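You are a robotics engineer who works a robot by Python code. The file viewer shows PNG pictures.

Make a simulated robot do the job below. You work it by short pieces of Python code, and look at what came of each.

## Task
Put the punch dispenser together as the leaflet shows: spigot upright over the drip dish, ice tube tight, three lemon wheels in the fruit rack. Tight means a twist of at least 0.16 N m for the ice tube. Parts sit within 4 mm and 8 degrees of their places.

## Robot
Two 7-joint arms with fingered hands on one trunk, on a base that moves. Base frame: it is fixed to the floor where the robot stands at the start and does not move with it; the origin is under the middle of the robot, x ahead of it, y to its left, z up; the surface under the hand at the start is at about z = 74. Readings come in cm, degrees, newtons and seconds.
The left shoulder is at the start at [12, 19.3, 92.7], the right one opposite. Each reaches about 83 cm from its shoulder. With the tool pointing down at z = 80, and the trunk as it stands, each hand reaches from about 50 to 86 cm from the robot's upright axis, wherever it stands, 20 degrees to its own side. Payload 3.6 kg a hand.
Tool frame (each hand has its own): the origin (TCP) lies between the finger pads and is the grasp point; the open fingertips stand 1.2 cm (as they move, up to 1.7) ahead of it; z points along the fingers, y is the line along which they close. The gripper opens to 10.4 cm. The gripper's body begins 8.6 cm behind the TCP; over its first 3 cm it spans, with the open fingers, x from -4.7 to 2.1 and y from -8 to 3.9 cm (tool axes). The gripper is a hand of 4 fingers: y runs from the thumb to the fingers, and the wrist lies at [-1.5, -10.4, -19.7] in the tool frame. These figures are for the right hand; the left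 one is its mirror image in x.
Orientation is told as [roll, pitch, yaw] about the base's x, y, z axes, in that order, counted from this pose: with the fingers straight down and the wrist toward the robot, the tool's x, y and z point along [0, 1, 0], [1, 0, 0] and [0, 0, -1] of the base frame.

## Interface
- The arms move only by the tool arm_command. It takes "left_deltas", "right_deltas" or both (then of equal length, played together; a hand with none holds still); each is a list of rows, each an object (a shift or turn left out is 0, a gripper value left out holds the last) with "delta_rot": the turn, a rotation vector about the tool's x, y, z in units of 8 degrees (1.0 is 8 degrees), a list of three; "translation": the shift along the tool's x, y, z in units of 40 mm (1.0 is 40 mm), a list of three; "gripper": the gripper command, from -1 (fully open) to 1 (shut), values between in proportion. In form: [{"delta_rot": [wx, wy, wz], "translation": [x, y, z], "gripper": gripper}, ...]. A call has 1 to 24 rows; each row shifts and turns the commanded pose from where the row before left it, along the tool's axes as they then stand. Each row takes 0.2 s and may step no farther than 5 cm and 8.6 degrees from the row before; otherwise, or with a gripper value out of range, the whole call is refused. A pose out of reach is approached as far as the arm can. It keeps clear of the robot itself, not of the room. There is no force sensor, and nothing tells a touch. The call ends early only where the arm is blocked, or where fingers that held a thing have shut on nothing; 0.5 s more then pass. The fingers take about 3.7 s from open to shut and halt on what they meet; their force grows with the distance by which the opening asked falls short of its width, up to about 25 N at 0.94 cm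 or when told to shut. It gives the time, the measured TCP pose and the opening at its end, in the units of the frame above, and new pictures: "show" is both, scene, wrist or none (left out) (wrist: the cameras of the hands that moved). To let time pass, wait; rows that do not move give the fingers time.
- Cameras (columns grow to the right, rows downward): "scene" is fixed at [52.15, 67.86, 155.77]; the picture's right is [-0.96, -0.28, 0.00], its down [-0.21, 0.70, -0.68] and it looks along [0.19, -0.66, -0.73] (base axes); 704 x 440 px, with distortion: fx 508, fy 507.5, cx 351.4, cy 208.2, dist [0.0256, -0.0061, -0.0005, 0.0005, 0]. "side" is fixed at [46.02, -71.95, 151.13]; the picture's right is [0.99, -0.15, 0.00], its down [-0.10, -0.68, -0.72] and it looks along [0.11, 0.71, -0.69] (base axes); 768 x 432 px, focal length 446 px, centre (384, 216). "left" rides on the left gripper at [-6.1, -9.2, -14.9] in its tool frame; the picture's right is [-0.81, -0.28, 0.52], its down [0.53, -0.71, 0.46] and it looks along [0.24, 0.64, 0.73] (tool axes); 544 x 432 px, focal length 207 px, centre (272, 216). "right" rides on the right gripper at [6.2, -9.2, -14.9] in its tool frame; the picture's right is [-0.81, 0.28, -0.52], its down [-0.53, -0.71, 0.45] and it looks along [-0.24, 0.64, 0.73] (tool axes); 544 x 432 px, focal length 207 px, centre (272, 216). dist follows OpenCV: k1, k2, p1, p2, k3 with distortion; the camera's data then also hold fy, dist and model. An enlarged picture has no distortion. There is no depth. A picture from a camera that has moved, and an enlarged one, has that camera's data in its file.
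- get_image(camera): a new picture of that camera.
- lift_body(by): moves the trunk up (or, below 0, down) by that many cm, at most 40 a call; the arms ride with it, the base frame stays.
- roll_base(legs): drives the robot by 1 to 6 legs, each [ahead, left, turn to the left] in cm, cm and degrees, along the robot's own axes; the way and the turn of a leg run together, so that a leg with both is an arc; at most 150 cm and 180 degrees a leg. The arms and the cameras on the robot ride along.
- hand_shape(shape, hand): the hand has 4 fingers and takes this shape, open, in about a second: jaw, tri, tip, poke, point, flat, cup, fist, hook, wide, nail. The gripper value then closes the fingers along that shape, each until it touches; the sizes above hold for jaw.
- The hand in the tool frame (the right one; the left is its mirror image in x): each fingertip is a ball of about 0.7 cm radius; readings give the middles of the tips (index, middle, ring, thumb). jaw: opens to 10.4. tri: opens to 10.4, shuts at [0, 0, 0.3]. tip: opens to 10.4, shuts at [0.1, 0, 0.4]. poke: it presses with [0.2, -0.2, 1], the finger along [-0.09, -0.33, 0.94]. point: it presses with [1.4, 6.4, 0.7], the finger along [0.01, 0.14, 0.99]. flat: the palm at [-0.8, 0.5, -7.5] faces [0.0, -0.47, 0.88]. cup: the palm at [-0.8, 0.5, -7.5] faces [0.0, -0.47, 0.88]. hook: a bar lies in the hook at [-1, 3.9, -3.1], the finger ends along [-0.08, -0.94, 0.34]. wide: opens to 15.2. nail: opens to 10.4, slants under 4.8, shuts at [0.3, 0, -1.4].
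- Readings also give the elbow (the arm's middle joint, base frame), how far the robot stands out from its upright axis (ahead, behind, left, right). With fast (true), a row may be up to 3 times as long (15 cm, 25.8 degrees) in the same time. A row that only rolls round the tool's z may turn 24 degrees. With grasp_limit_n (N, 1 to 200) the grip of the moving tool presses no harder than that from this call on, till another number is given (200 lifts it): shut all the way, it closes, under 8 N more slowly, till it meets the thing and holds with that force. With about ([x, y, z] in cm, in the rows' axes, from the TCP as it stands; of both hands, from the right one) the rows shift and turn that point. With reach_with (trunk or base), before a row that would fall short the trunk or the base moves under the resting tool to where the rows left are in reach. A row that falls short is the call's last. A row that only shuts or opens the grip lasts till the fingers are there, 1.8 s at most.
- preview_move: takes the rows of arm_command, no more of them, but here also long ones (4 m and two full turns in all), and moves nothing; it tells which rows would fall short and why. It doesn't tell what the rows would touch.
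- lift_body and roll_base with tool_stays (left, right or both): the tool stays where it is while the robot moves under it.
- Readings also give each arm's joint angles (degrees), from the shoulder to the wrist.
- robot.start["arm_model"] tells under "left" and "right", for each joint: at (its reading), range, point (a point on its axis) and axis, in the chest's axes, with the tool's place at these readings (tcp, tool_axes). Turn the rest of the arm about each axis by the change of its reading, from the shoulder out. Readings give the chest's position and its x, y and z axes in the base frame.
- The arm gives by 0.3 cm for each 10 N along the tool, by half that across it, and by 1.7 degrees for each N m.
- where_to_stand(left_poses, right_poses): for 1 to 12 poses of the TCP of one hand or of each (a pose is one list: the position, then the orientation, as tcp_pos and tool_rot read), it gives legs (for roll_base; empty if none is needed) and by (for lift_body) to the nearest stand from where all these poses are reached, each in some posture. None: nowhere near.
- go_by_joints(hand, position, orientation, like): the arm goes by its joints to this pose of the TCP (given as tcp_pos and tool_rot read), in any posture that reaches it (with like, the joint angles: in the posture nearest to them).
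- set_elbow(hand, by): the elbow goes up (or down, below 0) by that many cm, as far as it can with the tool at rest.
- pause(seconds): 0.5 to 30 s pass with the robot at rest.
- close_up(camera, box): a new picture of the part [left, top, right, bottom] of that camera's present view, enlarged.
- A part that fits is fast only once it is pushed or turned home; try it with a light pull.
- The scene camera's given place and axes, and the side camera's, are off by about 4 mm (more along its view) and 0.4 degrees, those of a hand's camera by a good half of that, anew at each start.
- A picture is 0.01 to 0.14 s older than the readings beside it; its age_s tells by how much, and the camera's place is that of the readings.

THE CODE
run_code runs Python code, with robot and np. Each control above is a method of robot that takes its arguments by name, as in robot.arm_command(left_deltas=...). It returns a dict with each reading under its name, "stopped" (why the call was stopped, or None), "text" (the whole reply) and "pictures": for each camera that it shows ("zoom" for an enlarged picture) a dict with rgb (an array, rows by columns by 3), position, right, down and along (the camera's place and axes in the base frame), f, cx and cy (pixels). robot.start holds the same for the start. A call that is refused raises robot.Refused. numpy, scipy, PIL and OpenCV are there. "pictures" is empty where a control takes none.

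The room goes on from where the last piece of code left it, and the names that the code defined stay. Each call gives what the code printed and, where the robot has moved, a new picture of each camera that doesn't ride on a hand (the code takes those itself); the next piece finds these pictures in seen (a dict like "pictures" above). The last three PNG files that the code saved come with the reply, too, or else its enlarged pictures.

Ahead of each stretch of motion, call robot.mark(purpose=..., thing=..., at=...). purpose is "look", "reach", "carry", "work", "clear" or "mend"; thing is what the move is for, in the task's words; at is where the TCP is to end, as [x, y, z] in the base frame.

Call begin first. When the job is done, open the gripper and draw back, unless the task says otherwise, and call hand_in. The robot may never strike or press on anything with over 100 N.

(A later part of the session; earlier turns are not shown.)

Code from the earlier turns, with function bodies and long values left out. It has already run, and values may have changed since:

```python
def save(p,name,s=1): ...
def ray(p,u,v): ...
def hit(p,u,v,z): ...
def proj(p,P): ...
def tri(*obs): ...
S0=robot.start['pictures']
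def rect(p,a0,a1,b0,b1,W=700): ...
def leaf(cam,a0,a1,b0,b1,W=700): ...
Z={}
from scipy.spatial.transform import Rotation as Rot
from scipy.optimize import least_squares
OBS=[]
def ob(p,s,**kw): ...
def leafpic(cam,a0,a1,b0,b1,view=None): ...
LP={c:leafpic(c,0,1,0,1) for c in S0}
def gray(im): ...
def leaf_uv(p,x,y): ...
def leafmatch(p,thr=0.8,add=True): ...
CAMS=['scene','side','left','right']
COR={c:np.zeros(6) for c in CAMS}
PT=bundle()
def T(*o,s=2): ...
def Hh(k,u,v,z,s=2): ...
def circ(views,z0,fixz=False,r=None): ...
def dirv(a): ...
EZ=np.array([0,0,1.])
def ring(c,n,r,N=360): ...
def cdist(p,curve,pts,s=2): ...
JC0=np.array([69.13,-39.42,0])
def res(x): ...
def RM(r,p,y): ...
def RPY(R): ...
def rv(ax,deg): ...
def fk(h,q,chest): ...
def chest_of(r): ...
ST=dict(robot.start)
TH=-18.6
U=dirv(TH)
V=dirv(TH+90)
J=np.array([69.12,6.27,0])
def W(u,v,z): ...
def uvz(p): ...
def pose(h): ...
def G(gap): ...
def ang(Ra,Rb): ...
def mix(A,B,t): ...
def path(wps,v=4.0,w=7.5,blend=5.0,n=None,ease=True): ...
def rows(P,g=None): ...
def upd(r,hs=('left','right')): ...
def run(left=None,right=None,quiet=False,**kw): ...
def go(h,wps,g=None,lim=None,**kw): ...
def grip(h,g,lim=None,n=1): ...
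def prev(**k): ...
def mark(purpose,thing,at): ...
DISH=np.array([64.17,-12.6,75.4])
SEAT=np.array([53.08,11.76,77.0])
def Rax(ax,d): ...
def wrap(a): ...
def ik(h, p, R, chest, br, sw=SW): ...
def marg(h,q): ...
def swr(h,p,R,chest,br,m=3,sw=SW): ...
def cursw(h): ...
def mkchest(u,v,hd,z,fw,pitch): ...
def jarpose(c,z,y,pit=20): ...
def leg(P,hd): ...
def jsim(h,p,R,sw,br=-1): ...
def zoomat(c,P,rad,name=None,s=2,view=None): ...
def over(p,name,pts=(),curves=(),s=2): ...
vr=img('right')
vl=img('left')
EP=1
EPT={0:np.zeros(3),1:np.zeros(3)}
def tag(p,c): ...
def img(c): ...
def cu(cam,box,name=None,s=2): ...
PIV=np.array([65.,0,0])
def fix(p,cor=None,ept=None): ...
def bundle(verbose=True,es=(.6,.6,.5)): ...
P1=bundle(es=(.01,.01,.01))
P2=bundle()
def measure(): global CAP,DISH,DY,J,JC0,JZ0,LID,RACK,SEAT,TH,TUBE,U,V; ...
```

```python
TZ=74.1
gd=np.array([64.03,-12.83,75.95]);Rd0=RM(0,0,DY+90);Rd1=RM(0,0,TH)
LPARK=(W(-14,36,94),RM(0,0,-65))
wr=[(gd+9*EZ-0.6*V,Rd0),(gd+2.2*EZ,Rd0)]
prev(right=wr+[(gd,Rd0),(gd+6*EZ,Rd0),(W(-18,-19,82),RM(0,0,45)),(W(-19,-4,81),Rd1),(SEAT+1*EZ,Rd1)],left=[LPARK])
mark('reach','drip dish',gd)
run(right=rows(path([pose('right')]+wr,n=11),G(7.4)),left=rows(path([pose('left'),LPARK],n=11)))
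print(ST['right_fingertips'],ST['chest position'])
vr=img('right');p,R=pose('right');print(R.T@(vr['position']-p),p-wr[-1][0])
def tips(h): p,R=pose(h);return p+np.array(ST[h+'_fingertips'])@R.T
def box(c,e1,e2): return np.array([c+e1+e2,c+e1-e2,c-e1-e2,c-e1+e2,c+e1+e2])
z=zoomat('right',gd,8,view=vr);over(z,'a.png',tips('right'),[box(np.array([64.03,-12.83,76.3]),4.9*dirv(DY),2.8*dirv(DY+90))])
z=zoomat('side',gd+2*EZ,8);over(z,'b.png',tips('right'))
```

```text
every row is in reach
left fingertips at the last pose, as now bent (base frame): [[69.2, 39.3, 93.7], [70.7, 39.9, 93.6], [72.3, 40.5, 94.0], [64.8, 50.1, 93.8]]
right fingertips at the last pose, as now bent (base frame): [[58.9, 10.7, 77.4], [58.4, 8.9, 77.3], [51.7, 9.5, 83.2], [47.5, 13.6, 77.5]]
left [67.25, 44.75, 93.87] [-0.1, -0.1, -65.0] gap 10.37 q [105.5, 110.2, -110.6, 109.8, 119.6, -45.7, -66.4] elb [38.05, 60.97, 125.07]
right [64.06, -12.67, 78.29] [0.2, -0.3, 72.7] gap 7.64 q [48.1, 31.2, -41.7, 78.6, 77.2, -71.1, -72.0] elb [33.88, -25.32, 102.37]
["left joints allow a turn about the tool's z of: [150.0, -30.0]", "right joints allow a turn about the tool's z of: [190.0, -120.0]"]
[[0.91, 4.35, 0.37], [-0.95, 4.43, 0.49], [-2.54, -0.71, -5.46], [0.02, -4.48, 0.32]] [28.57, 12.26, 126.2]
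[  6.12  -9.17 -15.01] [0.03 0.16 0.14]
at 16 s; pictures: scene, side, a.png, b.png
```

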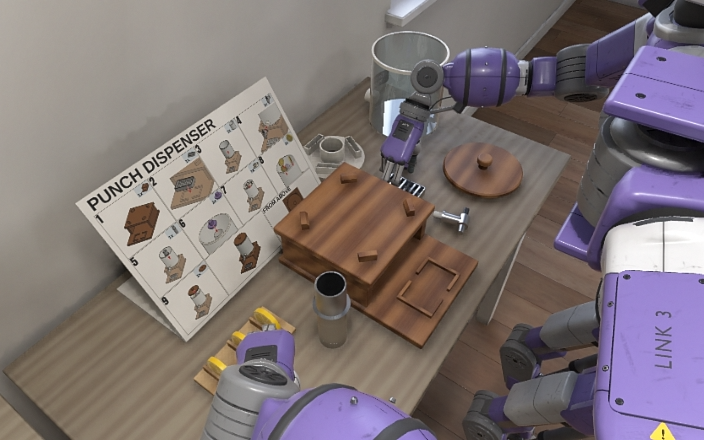

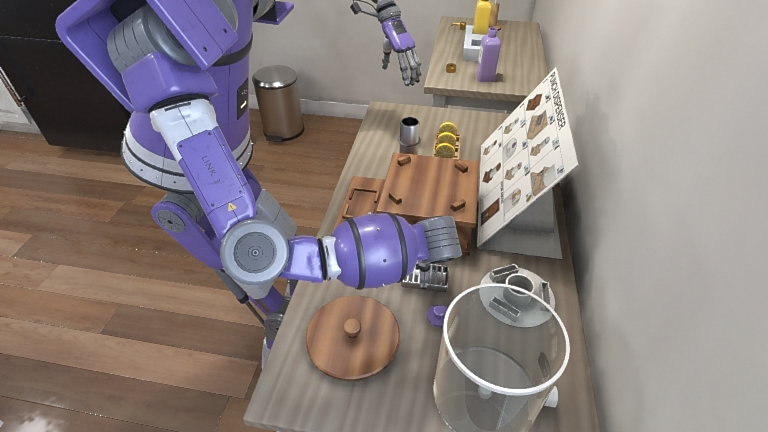

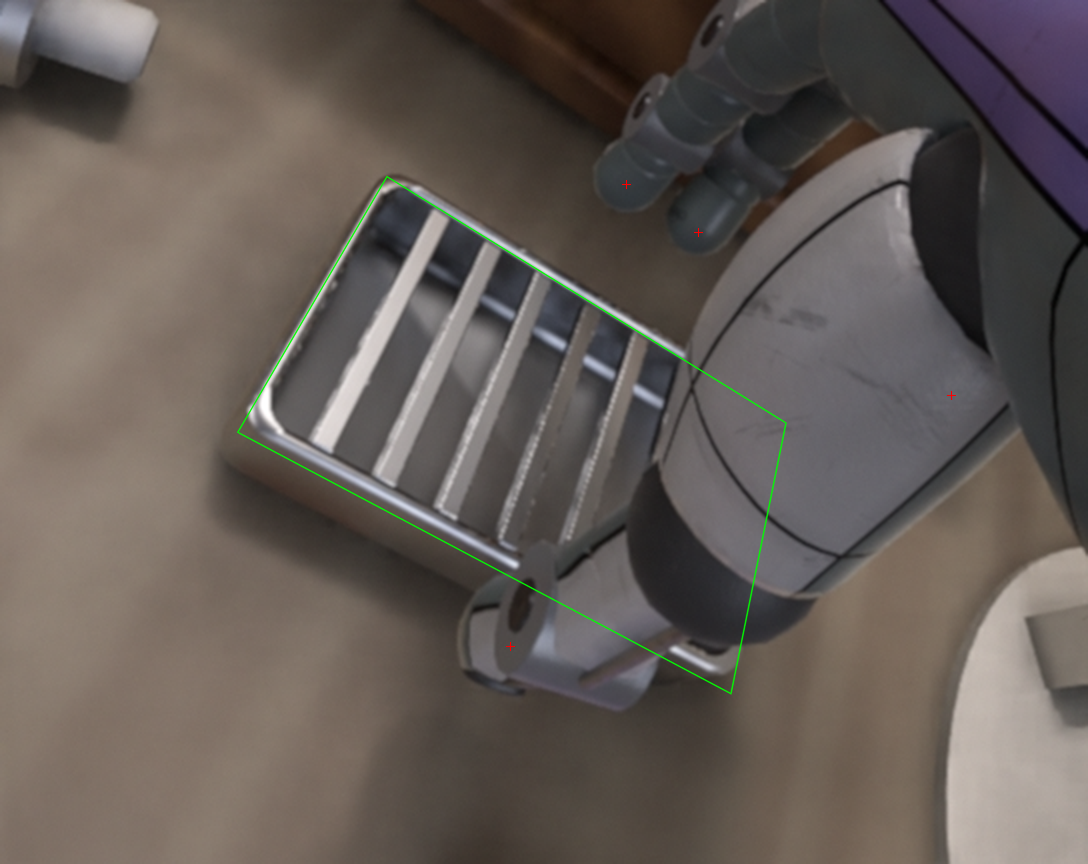

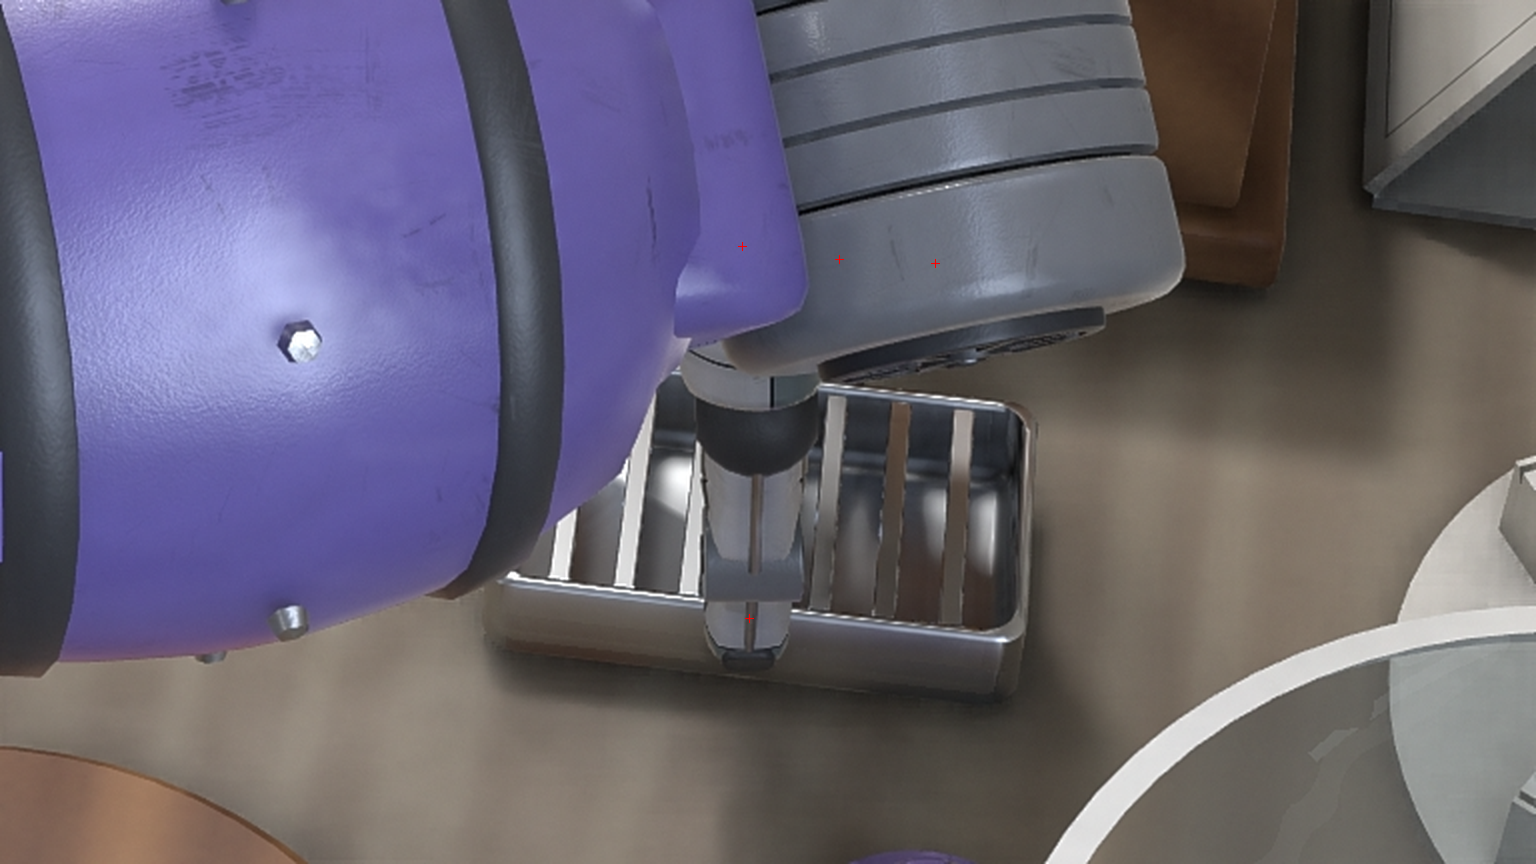

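```python
gd=np.array([64.05,-12.78,75.85])
go('right',[(gd,Rd0)],v=1.5)
grip('right',1,lim=10)
vr=img('right');p,R=pose('right');print(R.T@(vr['position']-p),p-gd)
z=zoomat('right',gd,8,view=vr);Z['r_dish']=z;over(z,'a.png',tips('right'),[box(np.array([64.03,-12.83,76.3]),4.9*dirv(DY),2.8*dirv(DY+90))])
vl=img('left');over(vl,'b.png',PT.values());
```

```text
right [63.9, -12.87, 75.72] [0.0, 0.1, 73.3] gap 7.64 q [47.5, 29.5, -42.2, 73.7, 76.8, -69.2, -76.4] elb [34.19, -24.63, 101.82]
["right joints allow a turn about the tool's z of: [120.0, -120.0]"]
right [63.9, -12.9, 75.72] [-0.1, 0.1, 73.2] gap 5.22 q [47.5, 29.6, -42.2, 73.8, 76.7, -69.2, -76.3] elb [34.19, -24.63, 101.82]
["right joints allow a turn about the tool's z of: [120.0, -120.0]"]
[[0.82, 2.98, 0.38], [-0.96, 2.97, 0.42], [-2.46, -0.73, -5.99], [-0.08, -3.72, 0.31]]
[  6.21  -9.09 -14.97] [-0.15 -0.12 -0.13]
at 19 s; pictures: scene, side, a.png, b.png
```

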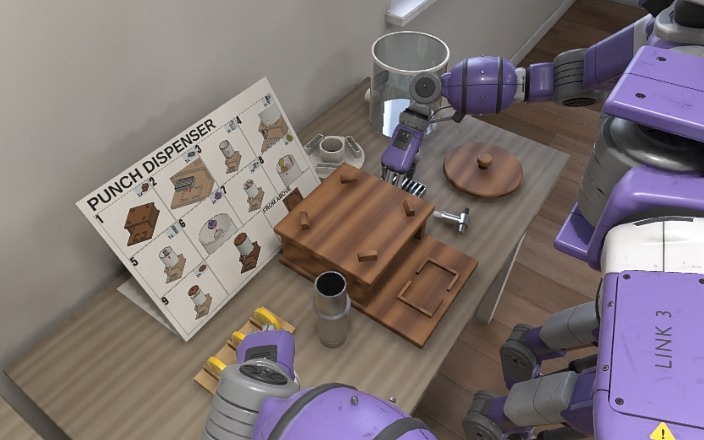

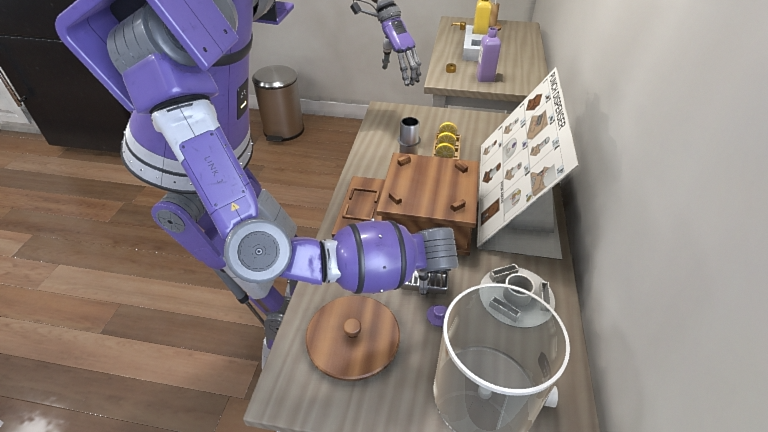

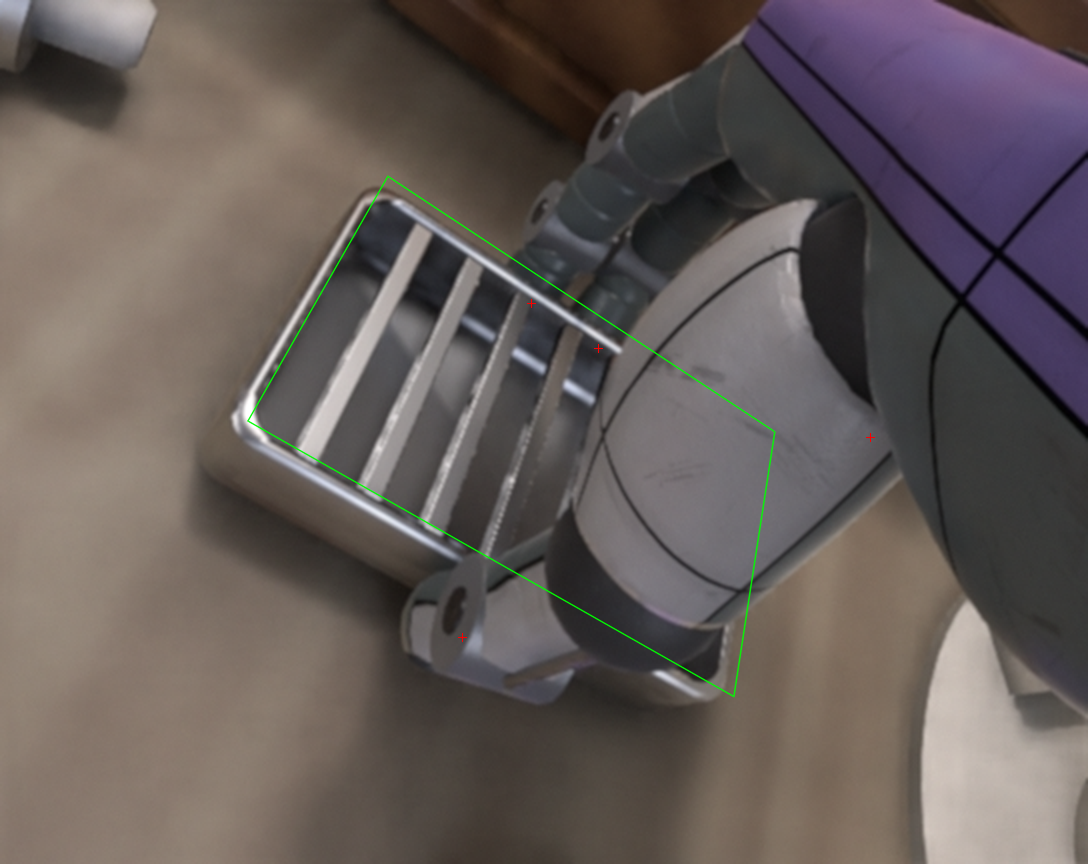

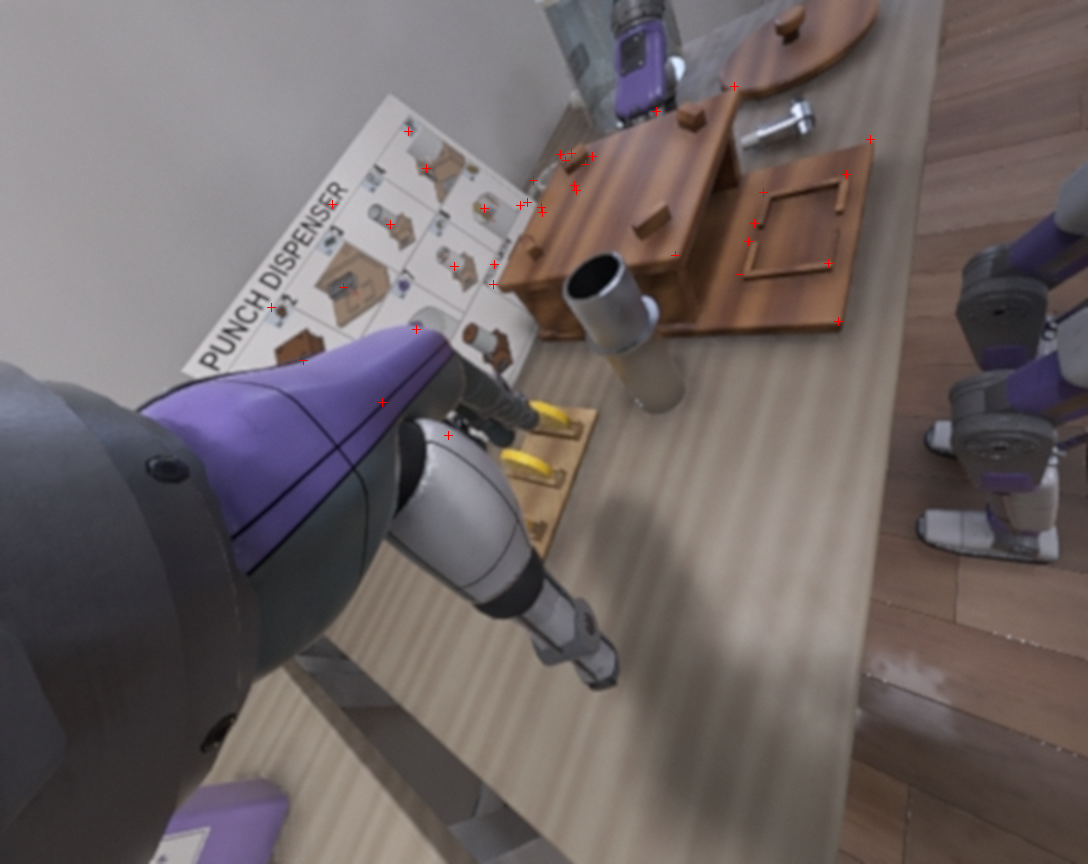

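```python
Z['l3_f']=cu('left',[355,75,440,150],'c.png');LP['l3']=leafpic('left',0.1,1,0,0.8,vl);print(leafmatch(LP['l3'],0.93))
MNT={'left':[],'right':[]}
def camR(v):
    Uu,_,Vt=np.linalg.svd(np.stack([v['right'],v['down'],v['along']],1));return Uu@Vt
def addm(h,v,pr): MNT[h].append((pr[1].T@(v['position']-pr[0]),pr[1].T@camR(v)))
for h in MNT: addm(h,S0[h],(np.array(robot.start[h+'_tcp_pos']),RM(*robot.start[h+'_tool_rot'])))
addm('left',vl,pose('left'));addm('right',vr,pose('right'))
def rpose(h): return np.array(ST[h+'_tcp_pos'],float),RM(*ST[h+'_tool_rot'])
VIEW={};BEST={h:rpose(h) for h in MNT}
def sense(h):
    v=img(h);addm(h,v,rpose(h));t=np.mean([m[0] for m in MNT[h]],0);Rm=Rot.from_matrix([m[1] for m in MNT[h]]).mean().as_matrix()
    R=camR(v)@Rm.T;cp=(v['position']-R@t,R);BEST[h]=mix(rpose(h),cp,0.7);v['tool']=BEST[h];v['cp']=cp;VIEW[h]=v;return BEST[h]
def pose(h): return BEST[h]
CMD={'left':mix(LPARK,pose('left'),.5),'right':pose('right')}
def err(h):
    a,b=CMD[h],pose(h);return b[0]-a[0],np.degrees(Rot.from_matrix(b[1]@a[1].T).as_rotvec())
def go2(k=0.3,lim=None,**hs):
    P={h:(d['P'] if 'P' in d else path([CMD[h]]+d['w'],**d.get('kw',{}))) for h,d in hs.items()}
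    R={h:rows(P[h],hs[h].get('g')) for h in hs}
    for h,d in hs.items():
        for i,g in d.get('gs',{}).items(): R[h][i]['gripper']=g
    r=run(**R,quiet=True,**({} if lim is None else {'grasp_limit_n':lim}))
    for h in hs:
        CMD[h]=P[h][-1];sense(h);e=err(h)
        print(h,pose(h)[0],'uvz',uvz(pose(h)[0]),RPY(pose(h)[1]),'gap',ST[h+'_finger_gap'],'err',*e,'\n  q',ST[h+'_joint angles'],'elb',uvz(ST[h+'_elbow']),'rows',len(R[h]),'t',ST['time'])
        CMD[h]=pose(h) if r.get('stopped') else mix(CMD[h],pose(h),k)
    return r
def go(h,wps,g=None,lim=None,k=0.3,gs={},**kw): return go2(k=k,lim=lim,**{h:dict(w=wps,g=g,kw=kw,gs=gs)})
def grip(h,g,lim=None,n=1):
    r=run(**{h:[{'gripper':g}]*n},quiet=True,**({} if lim is None else {'grasp_limit_n':lim}));sense(h);print('gap',ST[h+'_finger_gap'],ST[h+'_fingertips'],'err',*err(h),'t',ST['time']);return r
def zoomat(c,P,rad,name=None,s=2,view=None):
    v=view or (S0[c] if c in('scene','side') else img(c));P=np.array(P,float)
    uv=proj(fix(v),P)[0];d=(P-v['position'])@v['along'];h=rad*v['f']/d;H,Wd=v['rgb'].shape[:2]
    return cu(c,[max(0,uv[0]-h),max(0,uv[1]-h),min(Wd,uv[0]+h),min(H,uv[1]+h)],name,s)
ps=W(-16.47,0.1,78.9)
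mark('carry','drip dish',W(-16.47,0.1,77.35))
go('right',[(W(1.2,-19.8,81),Rd0),(W(-18,-19.5,81),RM(0,0,45)),(W(-19,-5,80.2),RM(0,0,-10)),(ps,Rd1)],blend=[3,8,4])
print(ST['right_fingertips'])
Z['r_d2']=zoomat('right',ps-EZ,8,'a.png');Z['sc_d2']=zoomat('scene',ps-EZ,7,'b.png')
```

```text
{'L2': 0.97, 'L3': 0.98, 'L4': 0.99, 'L7': 0.98, 'L8': 0.96, 'L10': 0.98, 'L11': 0.99, 'L12': 0.97}
["right joints allow a turn about the tool's z of: [10.0, -290.0]"]
right [53.49 11.52 78.89] uvz [-16.41   0.07  78.89] [  0.13   0.12 -19.13] gap 5.16 err [ 0.04 -0.04 -0.01] [ 0.16  0.07 -0.42] 
  q [19.8, 7.9, -68.6, 111.1, -30.3, -89.7, 65.8] elb [-36.98 -28.13  94.22] rows 16 t 23.8
[[0.78, 2.95, 0.38], [-0.9, 2.86, 0.38], [-2.58, -0.56, -6.62], [0.05, -3.9, 0.37]]
at 24 s; pictures: scene, side, c.png, a.png, b.png
```

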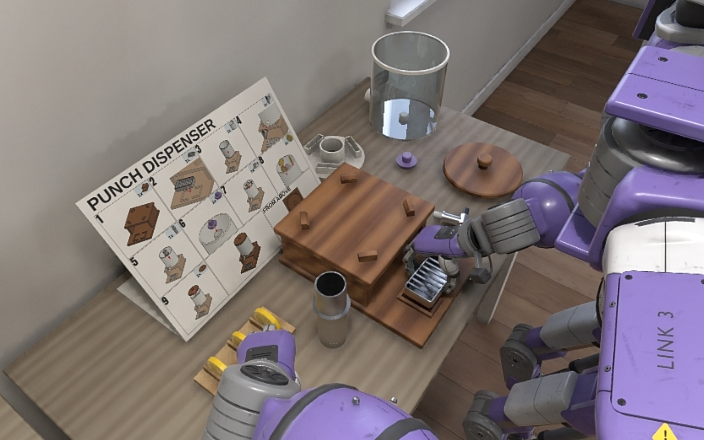

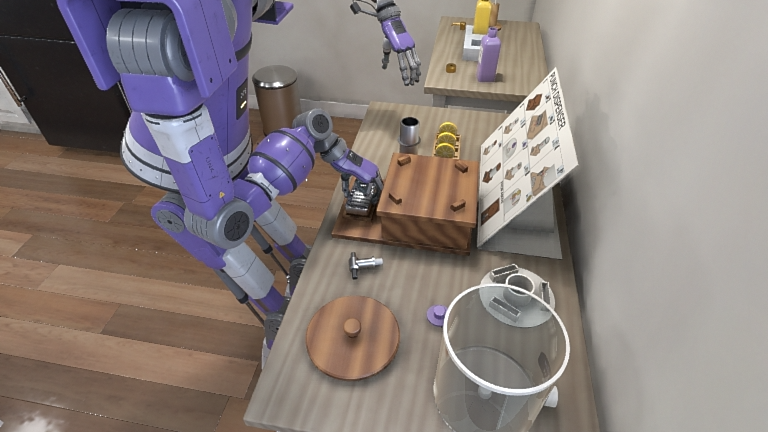

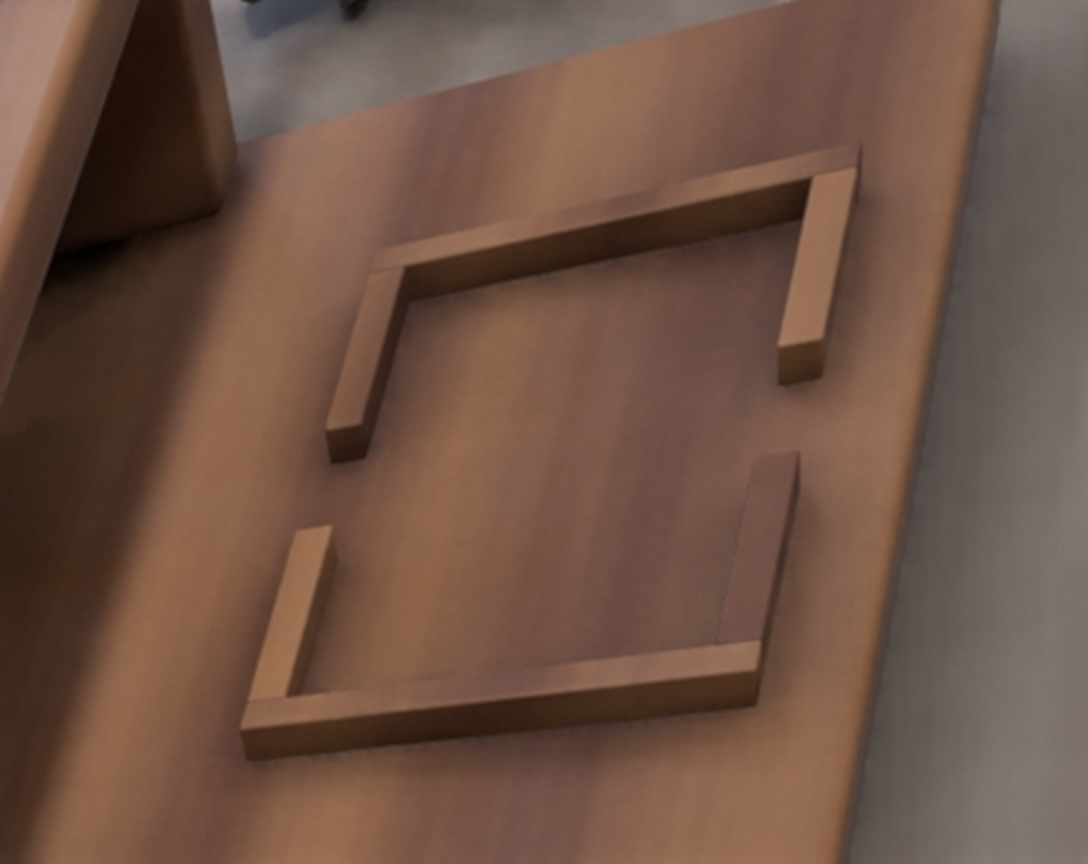

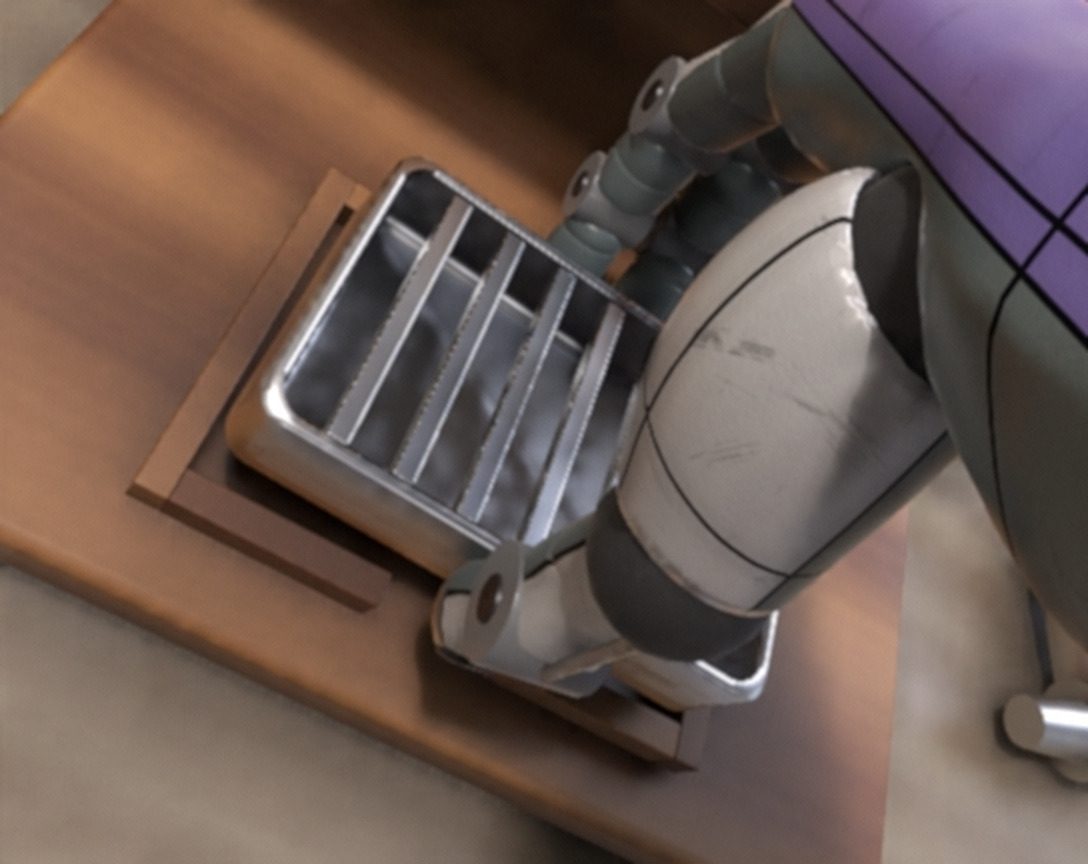

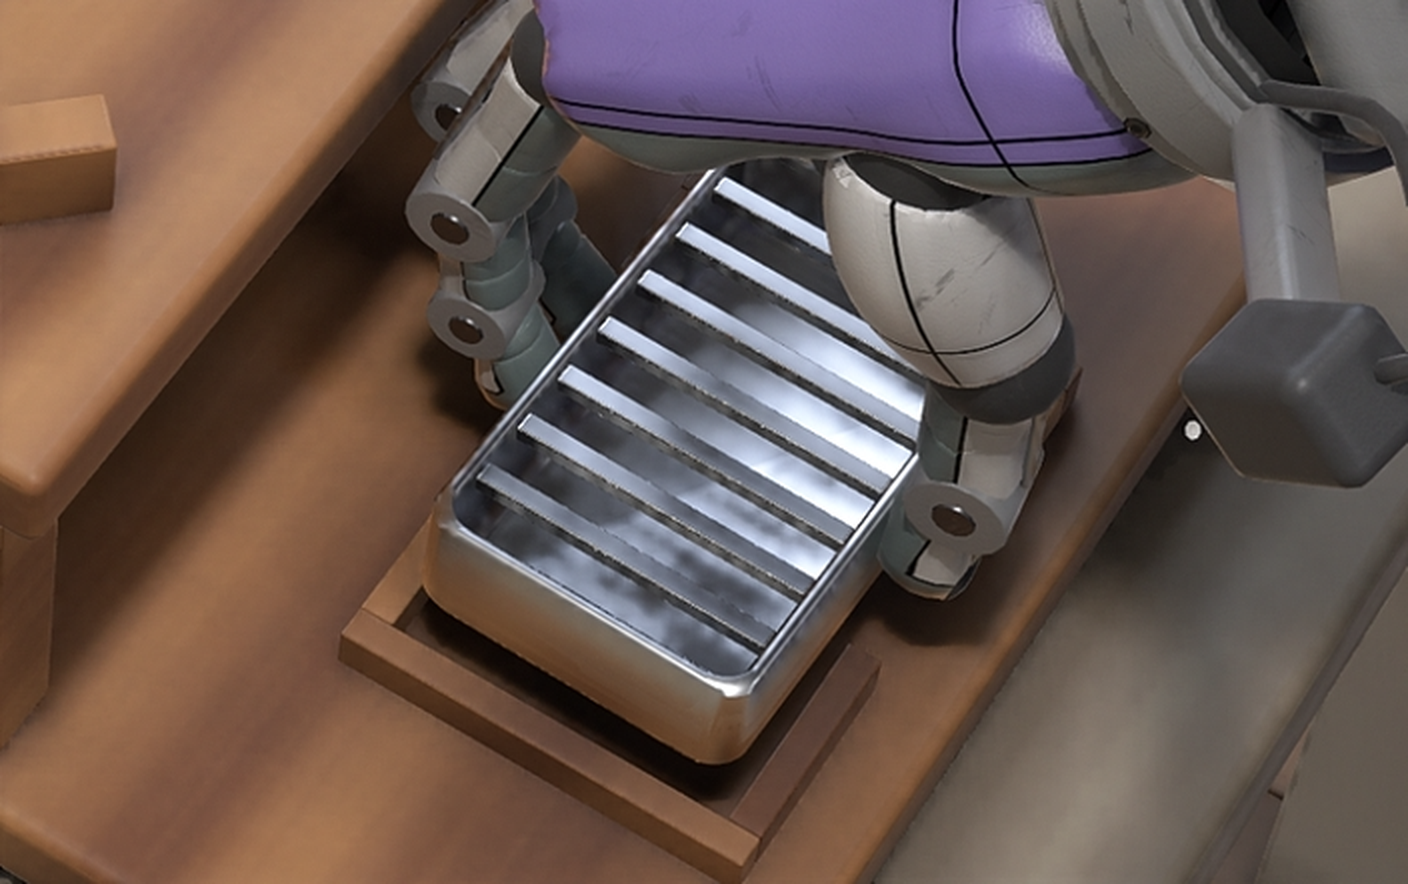

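```python
ob(Z['l3_f'],2,fBR=(376,252),fFR=(860,144),fFL=(756,669),fBL=(241,728),eBR=(326,430),eBL=(296,530))
ob(Z['r_d2'],2,fBL=(333,167),fFL=(133,482))
PT.update(bundle(es=(.03,.03,.03)));measure()
for o in[[('sc_d2',483,470),('r_d2',464,202)],[('sc_d2',523,421),('r_d2',515,238)],[('sc_d2',563,372),('r_d2',568,272)],[('sc_d2',604,323),('r_d2',618,308)]]:
    X,e=T(*o);print(uvz(X),e)
zb=X[2]
print([uvz(Hh('r_d2',u,v,zb)) for u,v in[(338,438),(403,480),(468,521)]],uvz(Hh('sc_d2',719,182,zb)))
Z['l_d2']=zoomat('left',ps-EZ,7,'a.png');Z['si_d2']=zoomat('side',ps-EZ,7,'b.png')
```

```text
scene 6 0.8 1.72 | side 5 1.47 4.01 | left 6 0.42 0.93 | right 5 0.5 0.79 | scene 13 0.08 0.17 | right 13 0.13 0.27 | left 13 0.11 0.26 | side 13 0.09 0.21 | scene 10 0.31 0.66 | side 12 0.35 0.71 | right 12 1.01 2.63 | left 6 0.1 0.17 | right 4 0.09 0.17 | right 6 0.5 1.4 | right 12 0.58 1.27 | left 11 0.5 1.17 | left 8 0.08 0.17 | left 6 0.24 0.49 | right 2 0.43 0.64 | 
Q [[ 0.02 -0.   -0.03  0.06  0.06  0.09]
 [-0.04 -0.01  0.03 -0.03 -0.1  -0.11]
 [ 0.03  0.01  0.    0.02  0.06  0.03]
 [ 0.01 -0.07 -0.03  0.08 -0.04  0.02]
 [-0.04  0.11  0.01 -0.11 -0.07 -0.04]
 [ 0.02 -0.01  0.02  0.04  0.12 -0.03]]
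scene [ 0.11 -0.14 -0.02 -0.26  0.07 -0.2 ] [0.15 0.15 0.17 0.07 0.09 0.08]
side [-0.02 -0.27 -0.07  0.17  0.14 -0.04] [0.14 0.16 0.18 0.08 0.08 0.08]
left [ 0.13 -0.13  0.2   0.25  0.13  0.05] [0.09 0.09 0.12 0.08 0.08 0.08]
right [-0.1   0.04 -0.13  0.1  -0.05 -0.32] [0.08 0.09 0.11 0.08 0.08 0.08]
cost 139.2898382321113 ept {0: array([ 0.,  0., -0.]), 1: array([0., 0., 0.])} [0.03 0.03 0.03] pt sd [0.07 0.06 0.15]
top [69.12  6.23 84.79] -18.71784690306845 seat [53.18 11.68 76.48] [-16.85   0.05  76.48] [array([-13.27,  -5.63,  76.47]), array([-20.44,   5.74,  76.47]), array([-10.71, -11.13,  84.76]), array([10.76, 11.04, 84.8 ]), array([-21.78, -11.06,  75.61])]
bars [ 64.09 -12.84  76.15] -17.011761394794334
rim [[ 64.86 -10.19  76.35]
 [ 63.32 -15.51  76.35]
 [ 59.39 -11.61  76.35]
 [ 68.79 -14.11  76.35]] [ 64.09 -12.86  76.35]
jar [ 69.13 -39.31  93.97   9.05] (array([ 69.13, -39.3 ,  75.91]), [0.02, 0.02])
tube [67.64 25.58 90.21  2.17]
rack [ 82.45 -19.89  77.89   2.9 ]
rack in (array([ 82.56, -19.98,  77.73,   2.56]), 0.025)
rack disc (array([ 82.46, -19.88,  74.35,   7.79]), 0.059)
cap [ 64.83 -22.77  76.94]
lid [ 47.35 -24.85  75.75   8.81]
[-14.24   3.55  79.35] [0.06, 0.06]
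[-14.29   2.39  79.33] [0.05, 0.05]
[-14.33   1.22  79.36] [0.07, 0.07]
[-14.38   0.01  79.34] [0.06, 0.06]
[array([-19.27,   3.65,  79.34]), array([-19.36,   2.47,  79.34]), array([-19.43,   1.26,  79.34])] [-14.53  -3.45  79.34]
at 24 s; pictures: a.png, b.png
```

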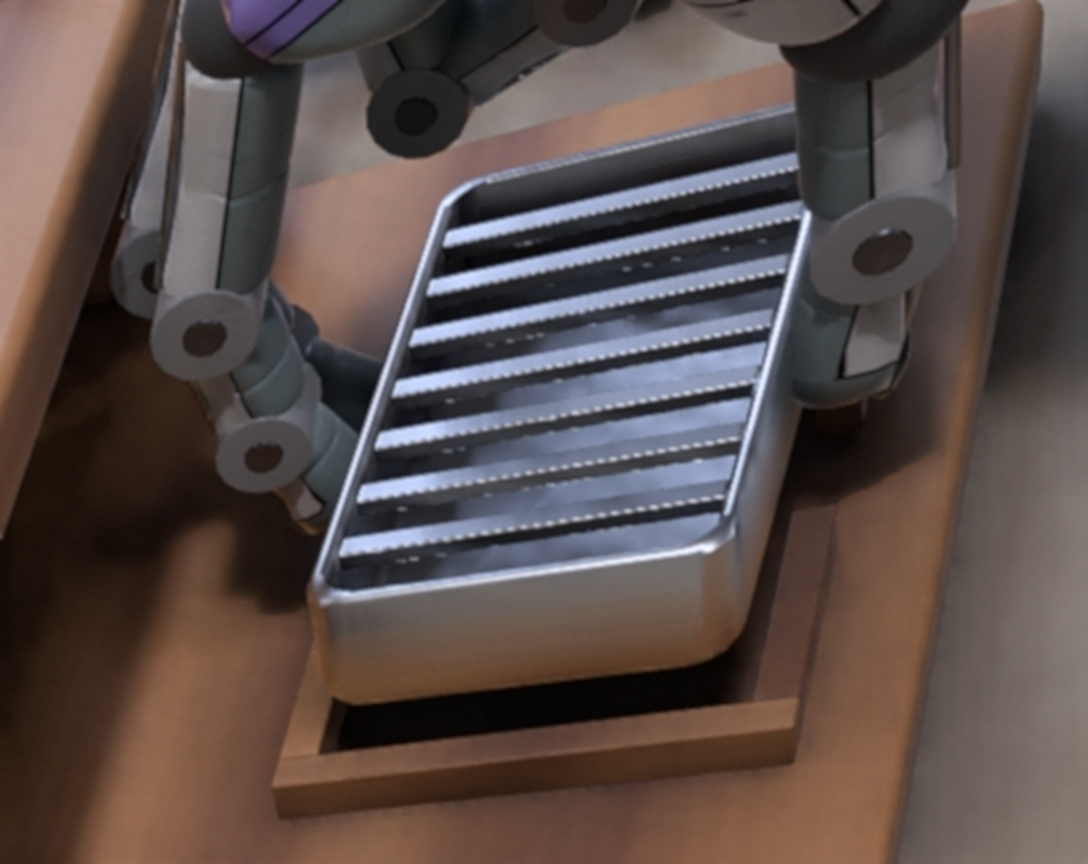

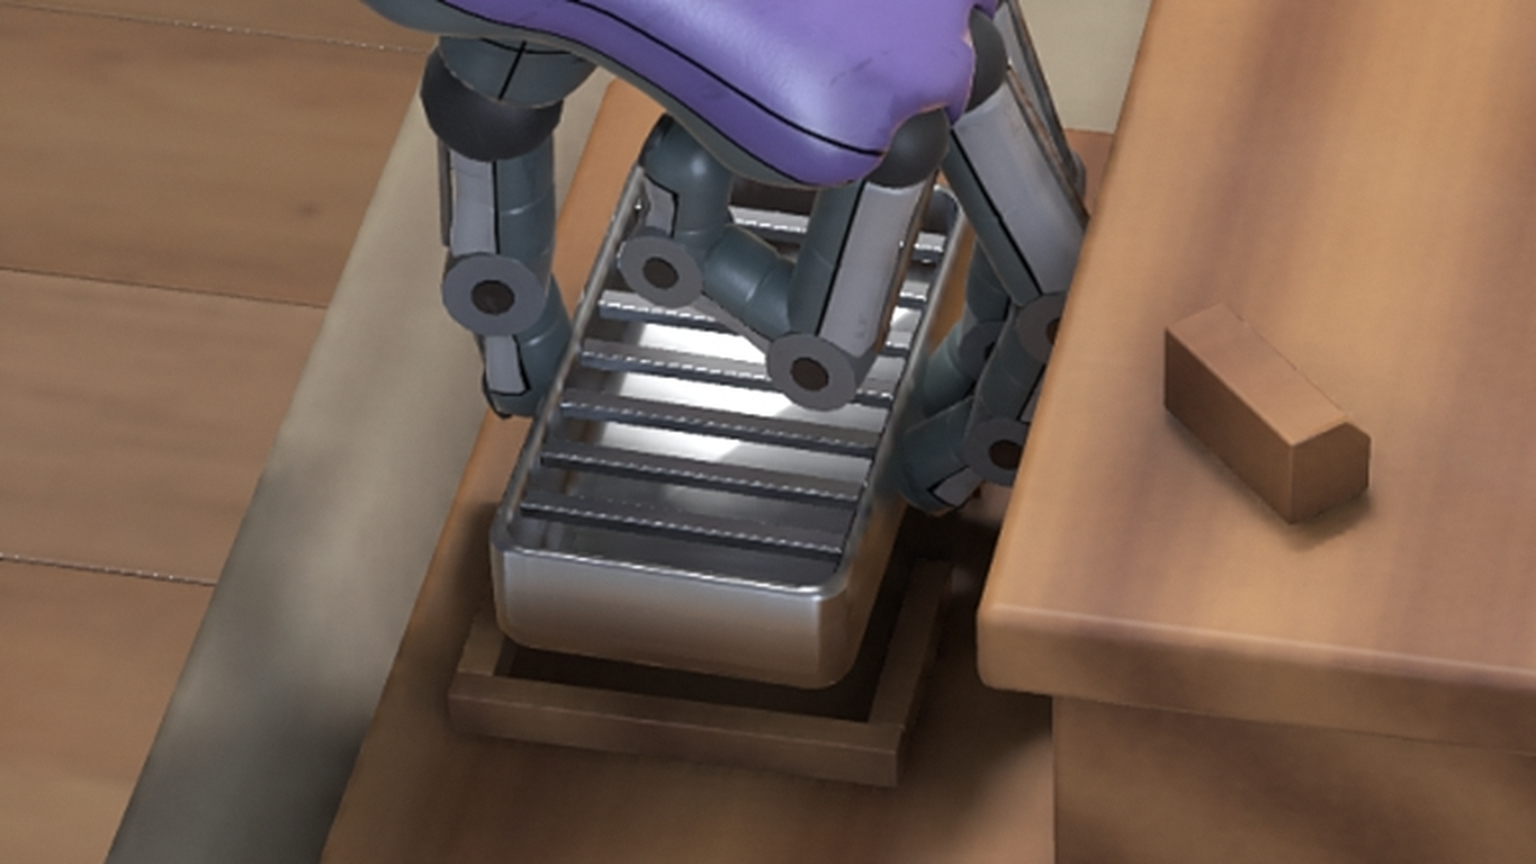

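```python
p,R=pose('right')
for n,o in dict(pip=[('sc_d2',450,229),('l_d2',204,338),('r_d2',654,95)],dip=[('sc_d2',465,329),('l_d2',263,457),('r_d2',584,185)],tip=[('sc_d2',954,519),('l_d2',883,251),('r_d2',490,599)],tmcp=[('sc_d2',1000,360),('si_d2',492,92),('r_d2',680,560)],rpip=[('si_d2',660,271),('l_d2',585,5)]).items():
    X,e=T(*o);print(n,R.T@(X-p),e)
c=CMD['right'];tgt=c[0]+0.08*U-0.04*V;tgt[2]=77.3;Rt=rv(EZ,2.2)@c[1]
go('right',[(tgt+1.0*EZ,Rt),(tgt,Rt)],v=0.8,w=2,blend=.3)
Z['sc_d3']=zoomat('scene',tgt-EZ,7,'a.png');zoomat('side',tgt-EZ,7,'b.png');
```

```text
pip [ 2.04  4.01 -3.61] [0.07, 0.05, 0.08]
dip [ 1.81  3.62 -1.08] [0.08, 0.07, 0.11]
tip [ 1.1  -4.49 -1.89] [0.05, 0.07, 0.1]
tmcp [ 0.32 -4.26 -5.07] [0.14, 0.02, 0.14]
rpip [-2.54 -0.72 -4.31] [0.21, 0.21]
["right joints allow a turn about the tool's z of: [10.0, -280.0]"]
right [53.69 11.52 77.56] uvz [-16.32   0.06  77.56] [  0.15  -0.07 -16.83] gap 5.12 err [0.16 0.04 0.26] [ 0.08 -0.13 -0.18] 
  q [20.1, 8.7, -68.7, 109.3, -29.4, -86.3, 65.4] elb [-36.88 -28.57  94.42] rows 4 t 24.9
at 25 s; pictures: scene, side, a.png, b.png
```

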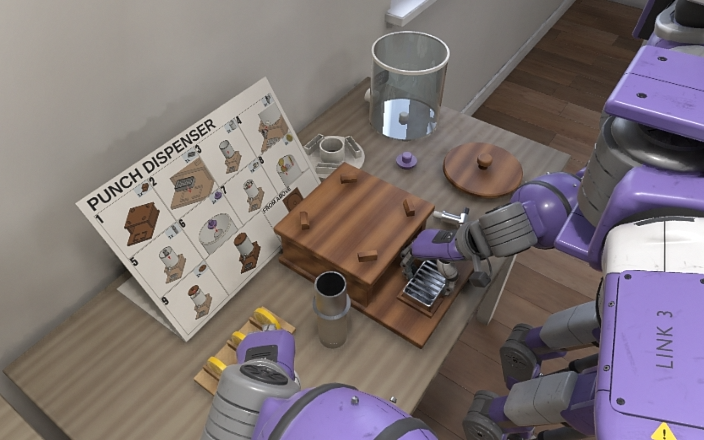

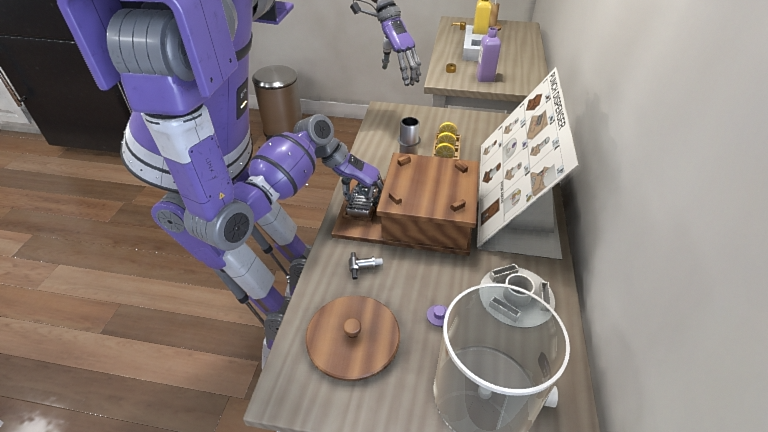

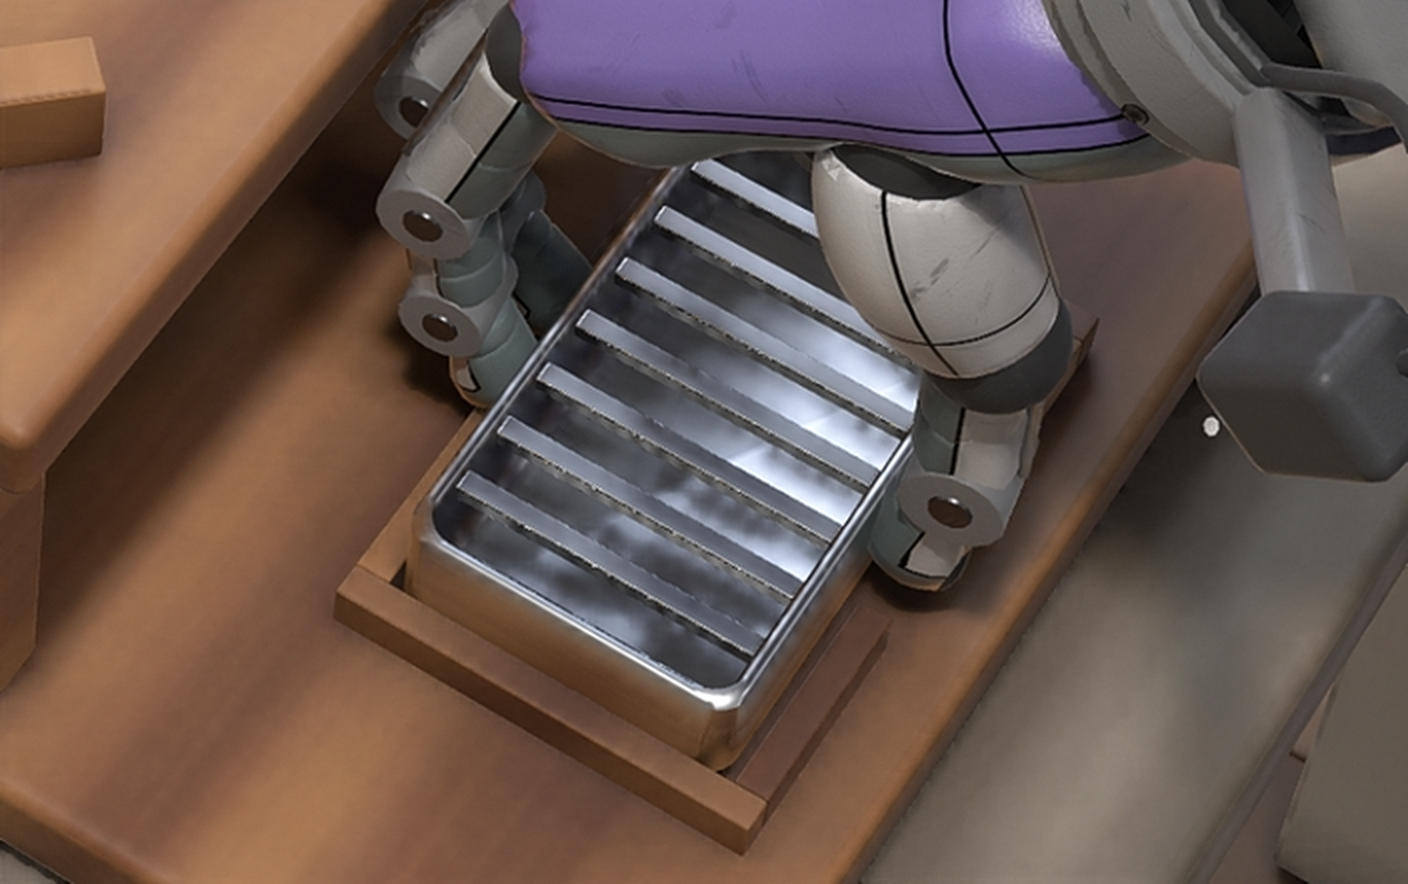

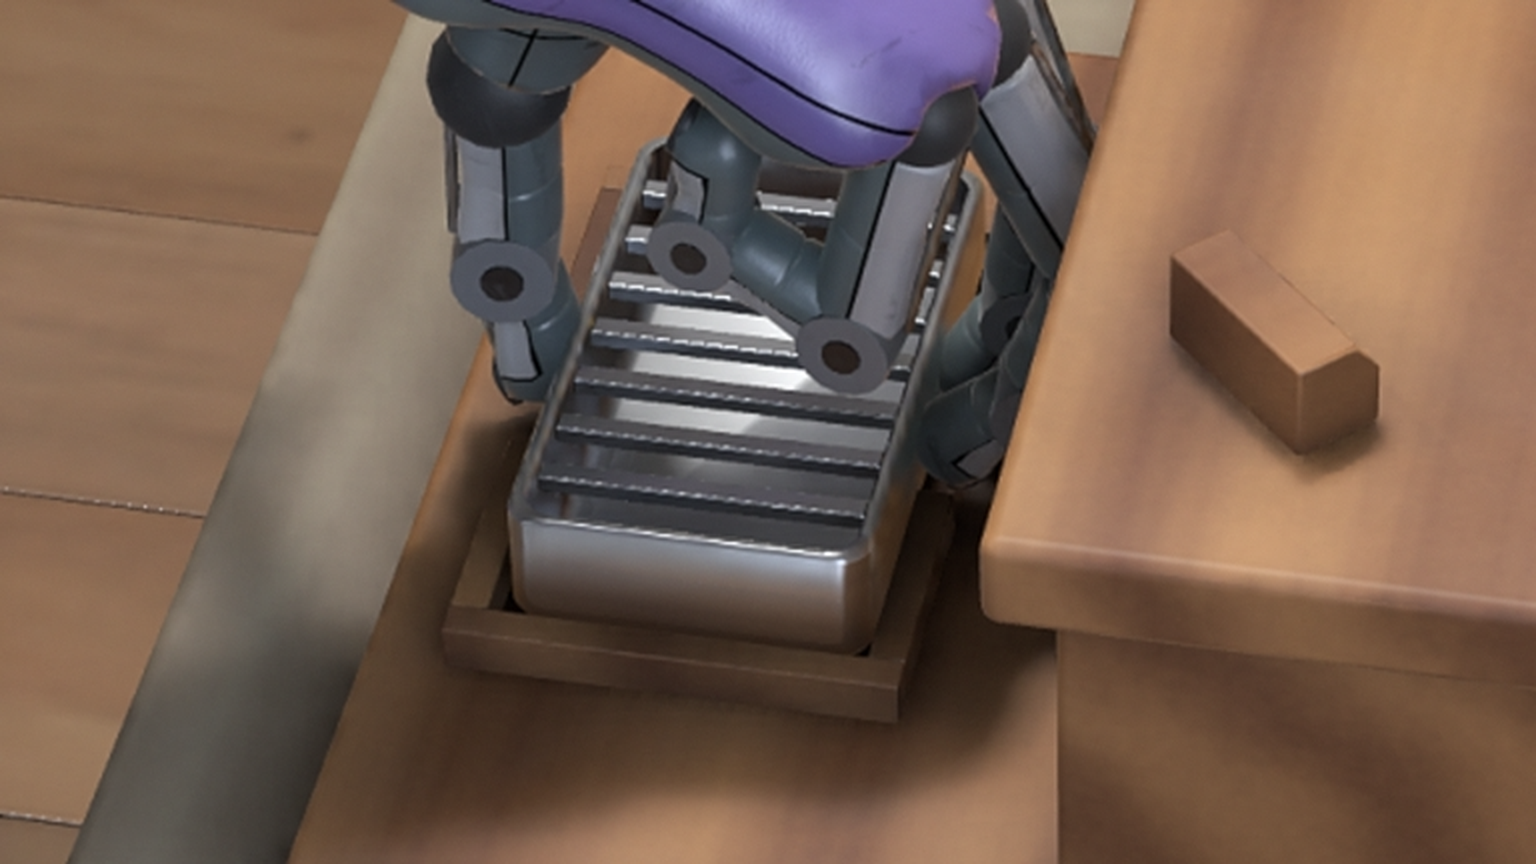

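```python
mark('clear','drip dish',W(-18,-4,88))
grip('right',G(7.0))
c=CMD['right']
JY=130;JP=17
def jarpose(c,z,y,pit=JP,r=8.8): return np.array([c[0],c[1],z])+r*dirv(y),RM(0,pit,y)
w=[(c[0]+3*EZ,c[1]),(W(-18.5,-4,89),RM(0,0,0)),(W(-8,-22,100),RM(0,5,70))]
prev(right=w+[jarpose(JC0,98,JY),jarpose(JC0,88,JY),jarpose(JC0,102,JY),jarpose(W(5,-28,0),102,70),jarpose(W(0,-14,0),102,10),jarpose(J,102,JY-179.6),jarpose(J,98.5,JY-179.6),jarpose(J,108,JY-179.6)])
zoomat('scene',tgt-EZ,7,'a.png');
```

```text
["right joints allow a turn about the tool's z of: [10.0, -280.0]"]
gap 6.86 [[0.91, 4.23, 0.24], [-0.92, 4.16, 0.47], [-2.44, -0.72, -5.62], [0.02, -4.36, 0.24]] err [ 0.05  0.1  -0.08] [0.05 0.17 0.1 ] t 26.4
right hand would fall short: row 3 (row 3: joint 4 at its end (1 is at the shoulder); short by 19.3 cm and 58.0 degrees; another posture of the arm reaches the last pose; with reach_with the robot looks for a place from which the rows are in reach)
right fingertips at the last pose, as now bent (base frame): [[78.1, -2.9, 106.6], [76.7, -4.0, 106.5], [73.5, -2.8, 113.7], [72.0, 2.8, 109.1]]
at 26 s; pictures: scene, side, a.png
```

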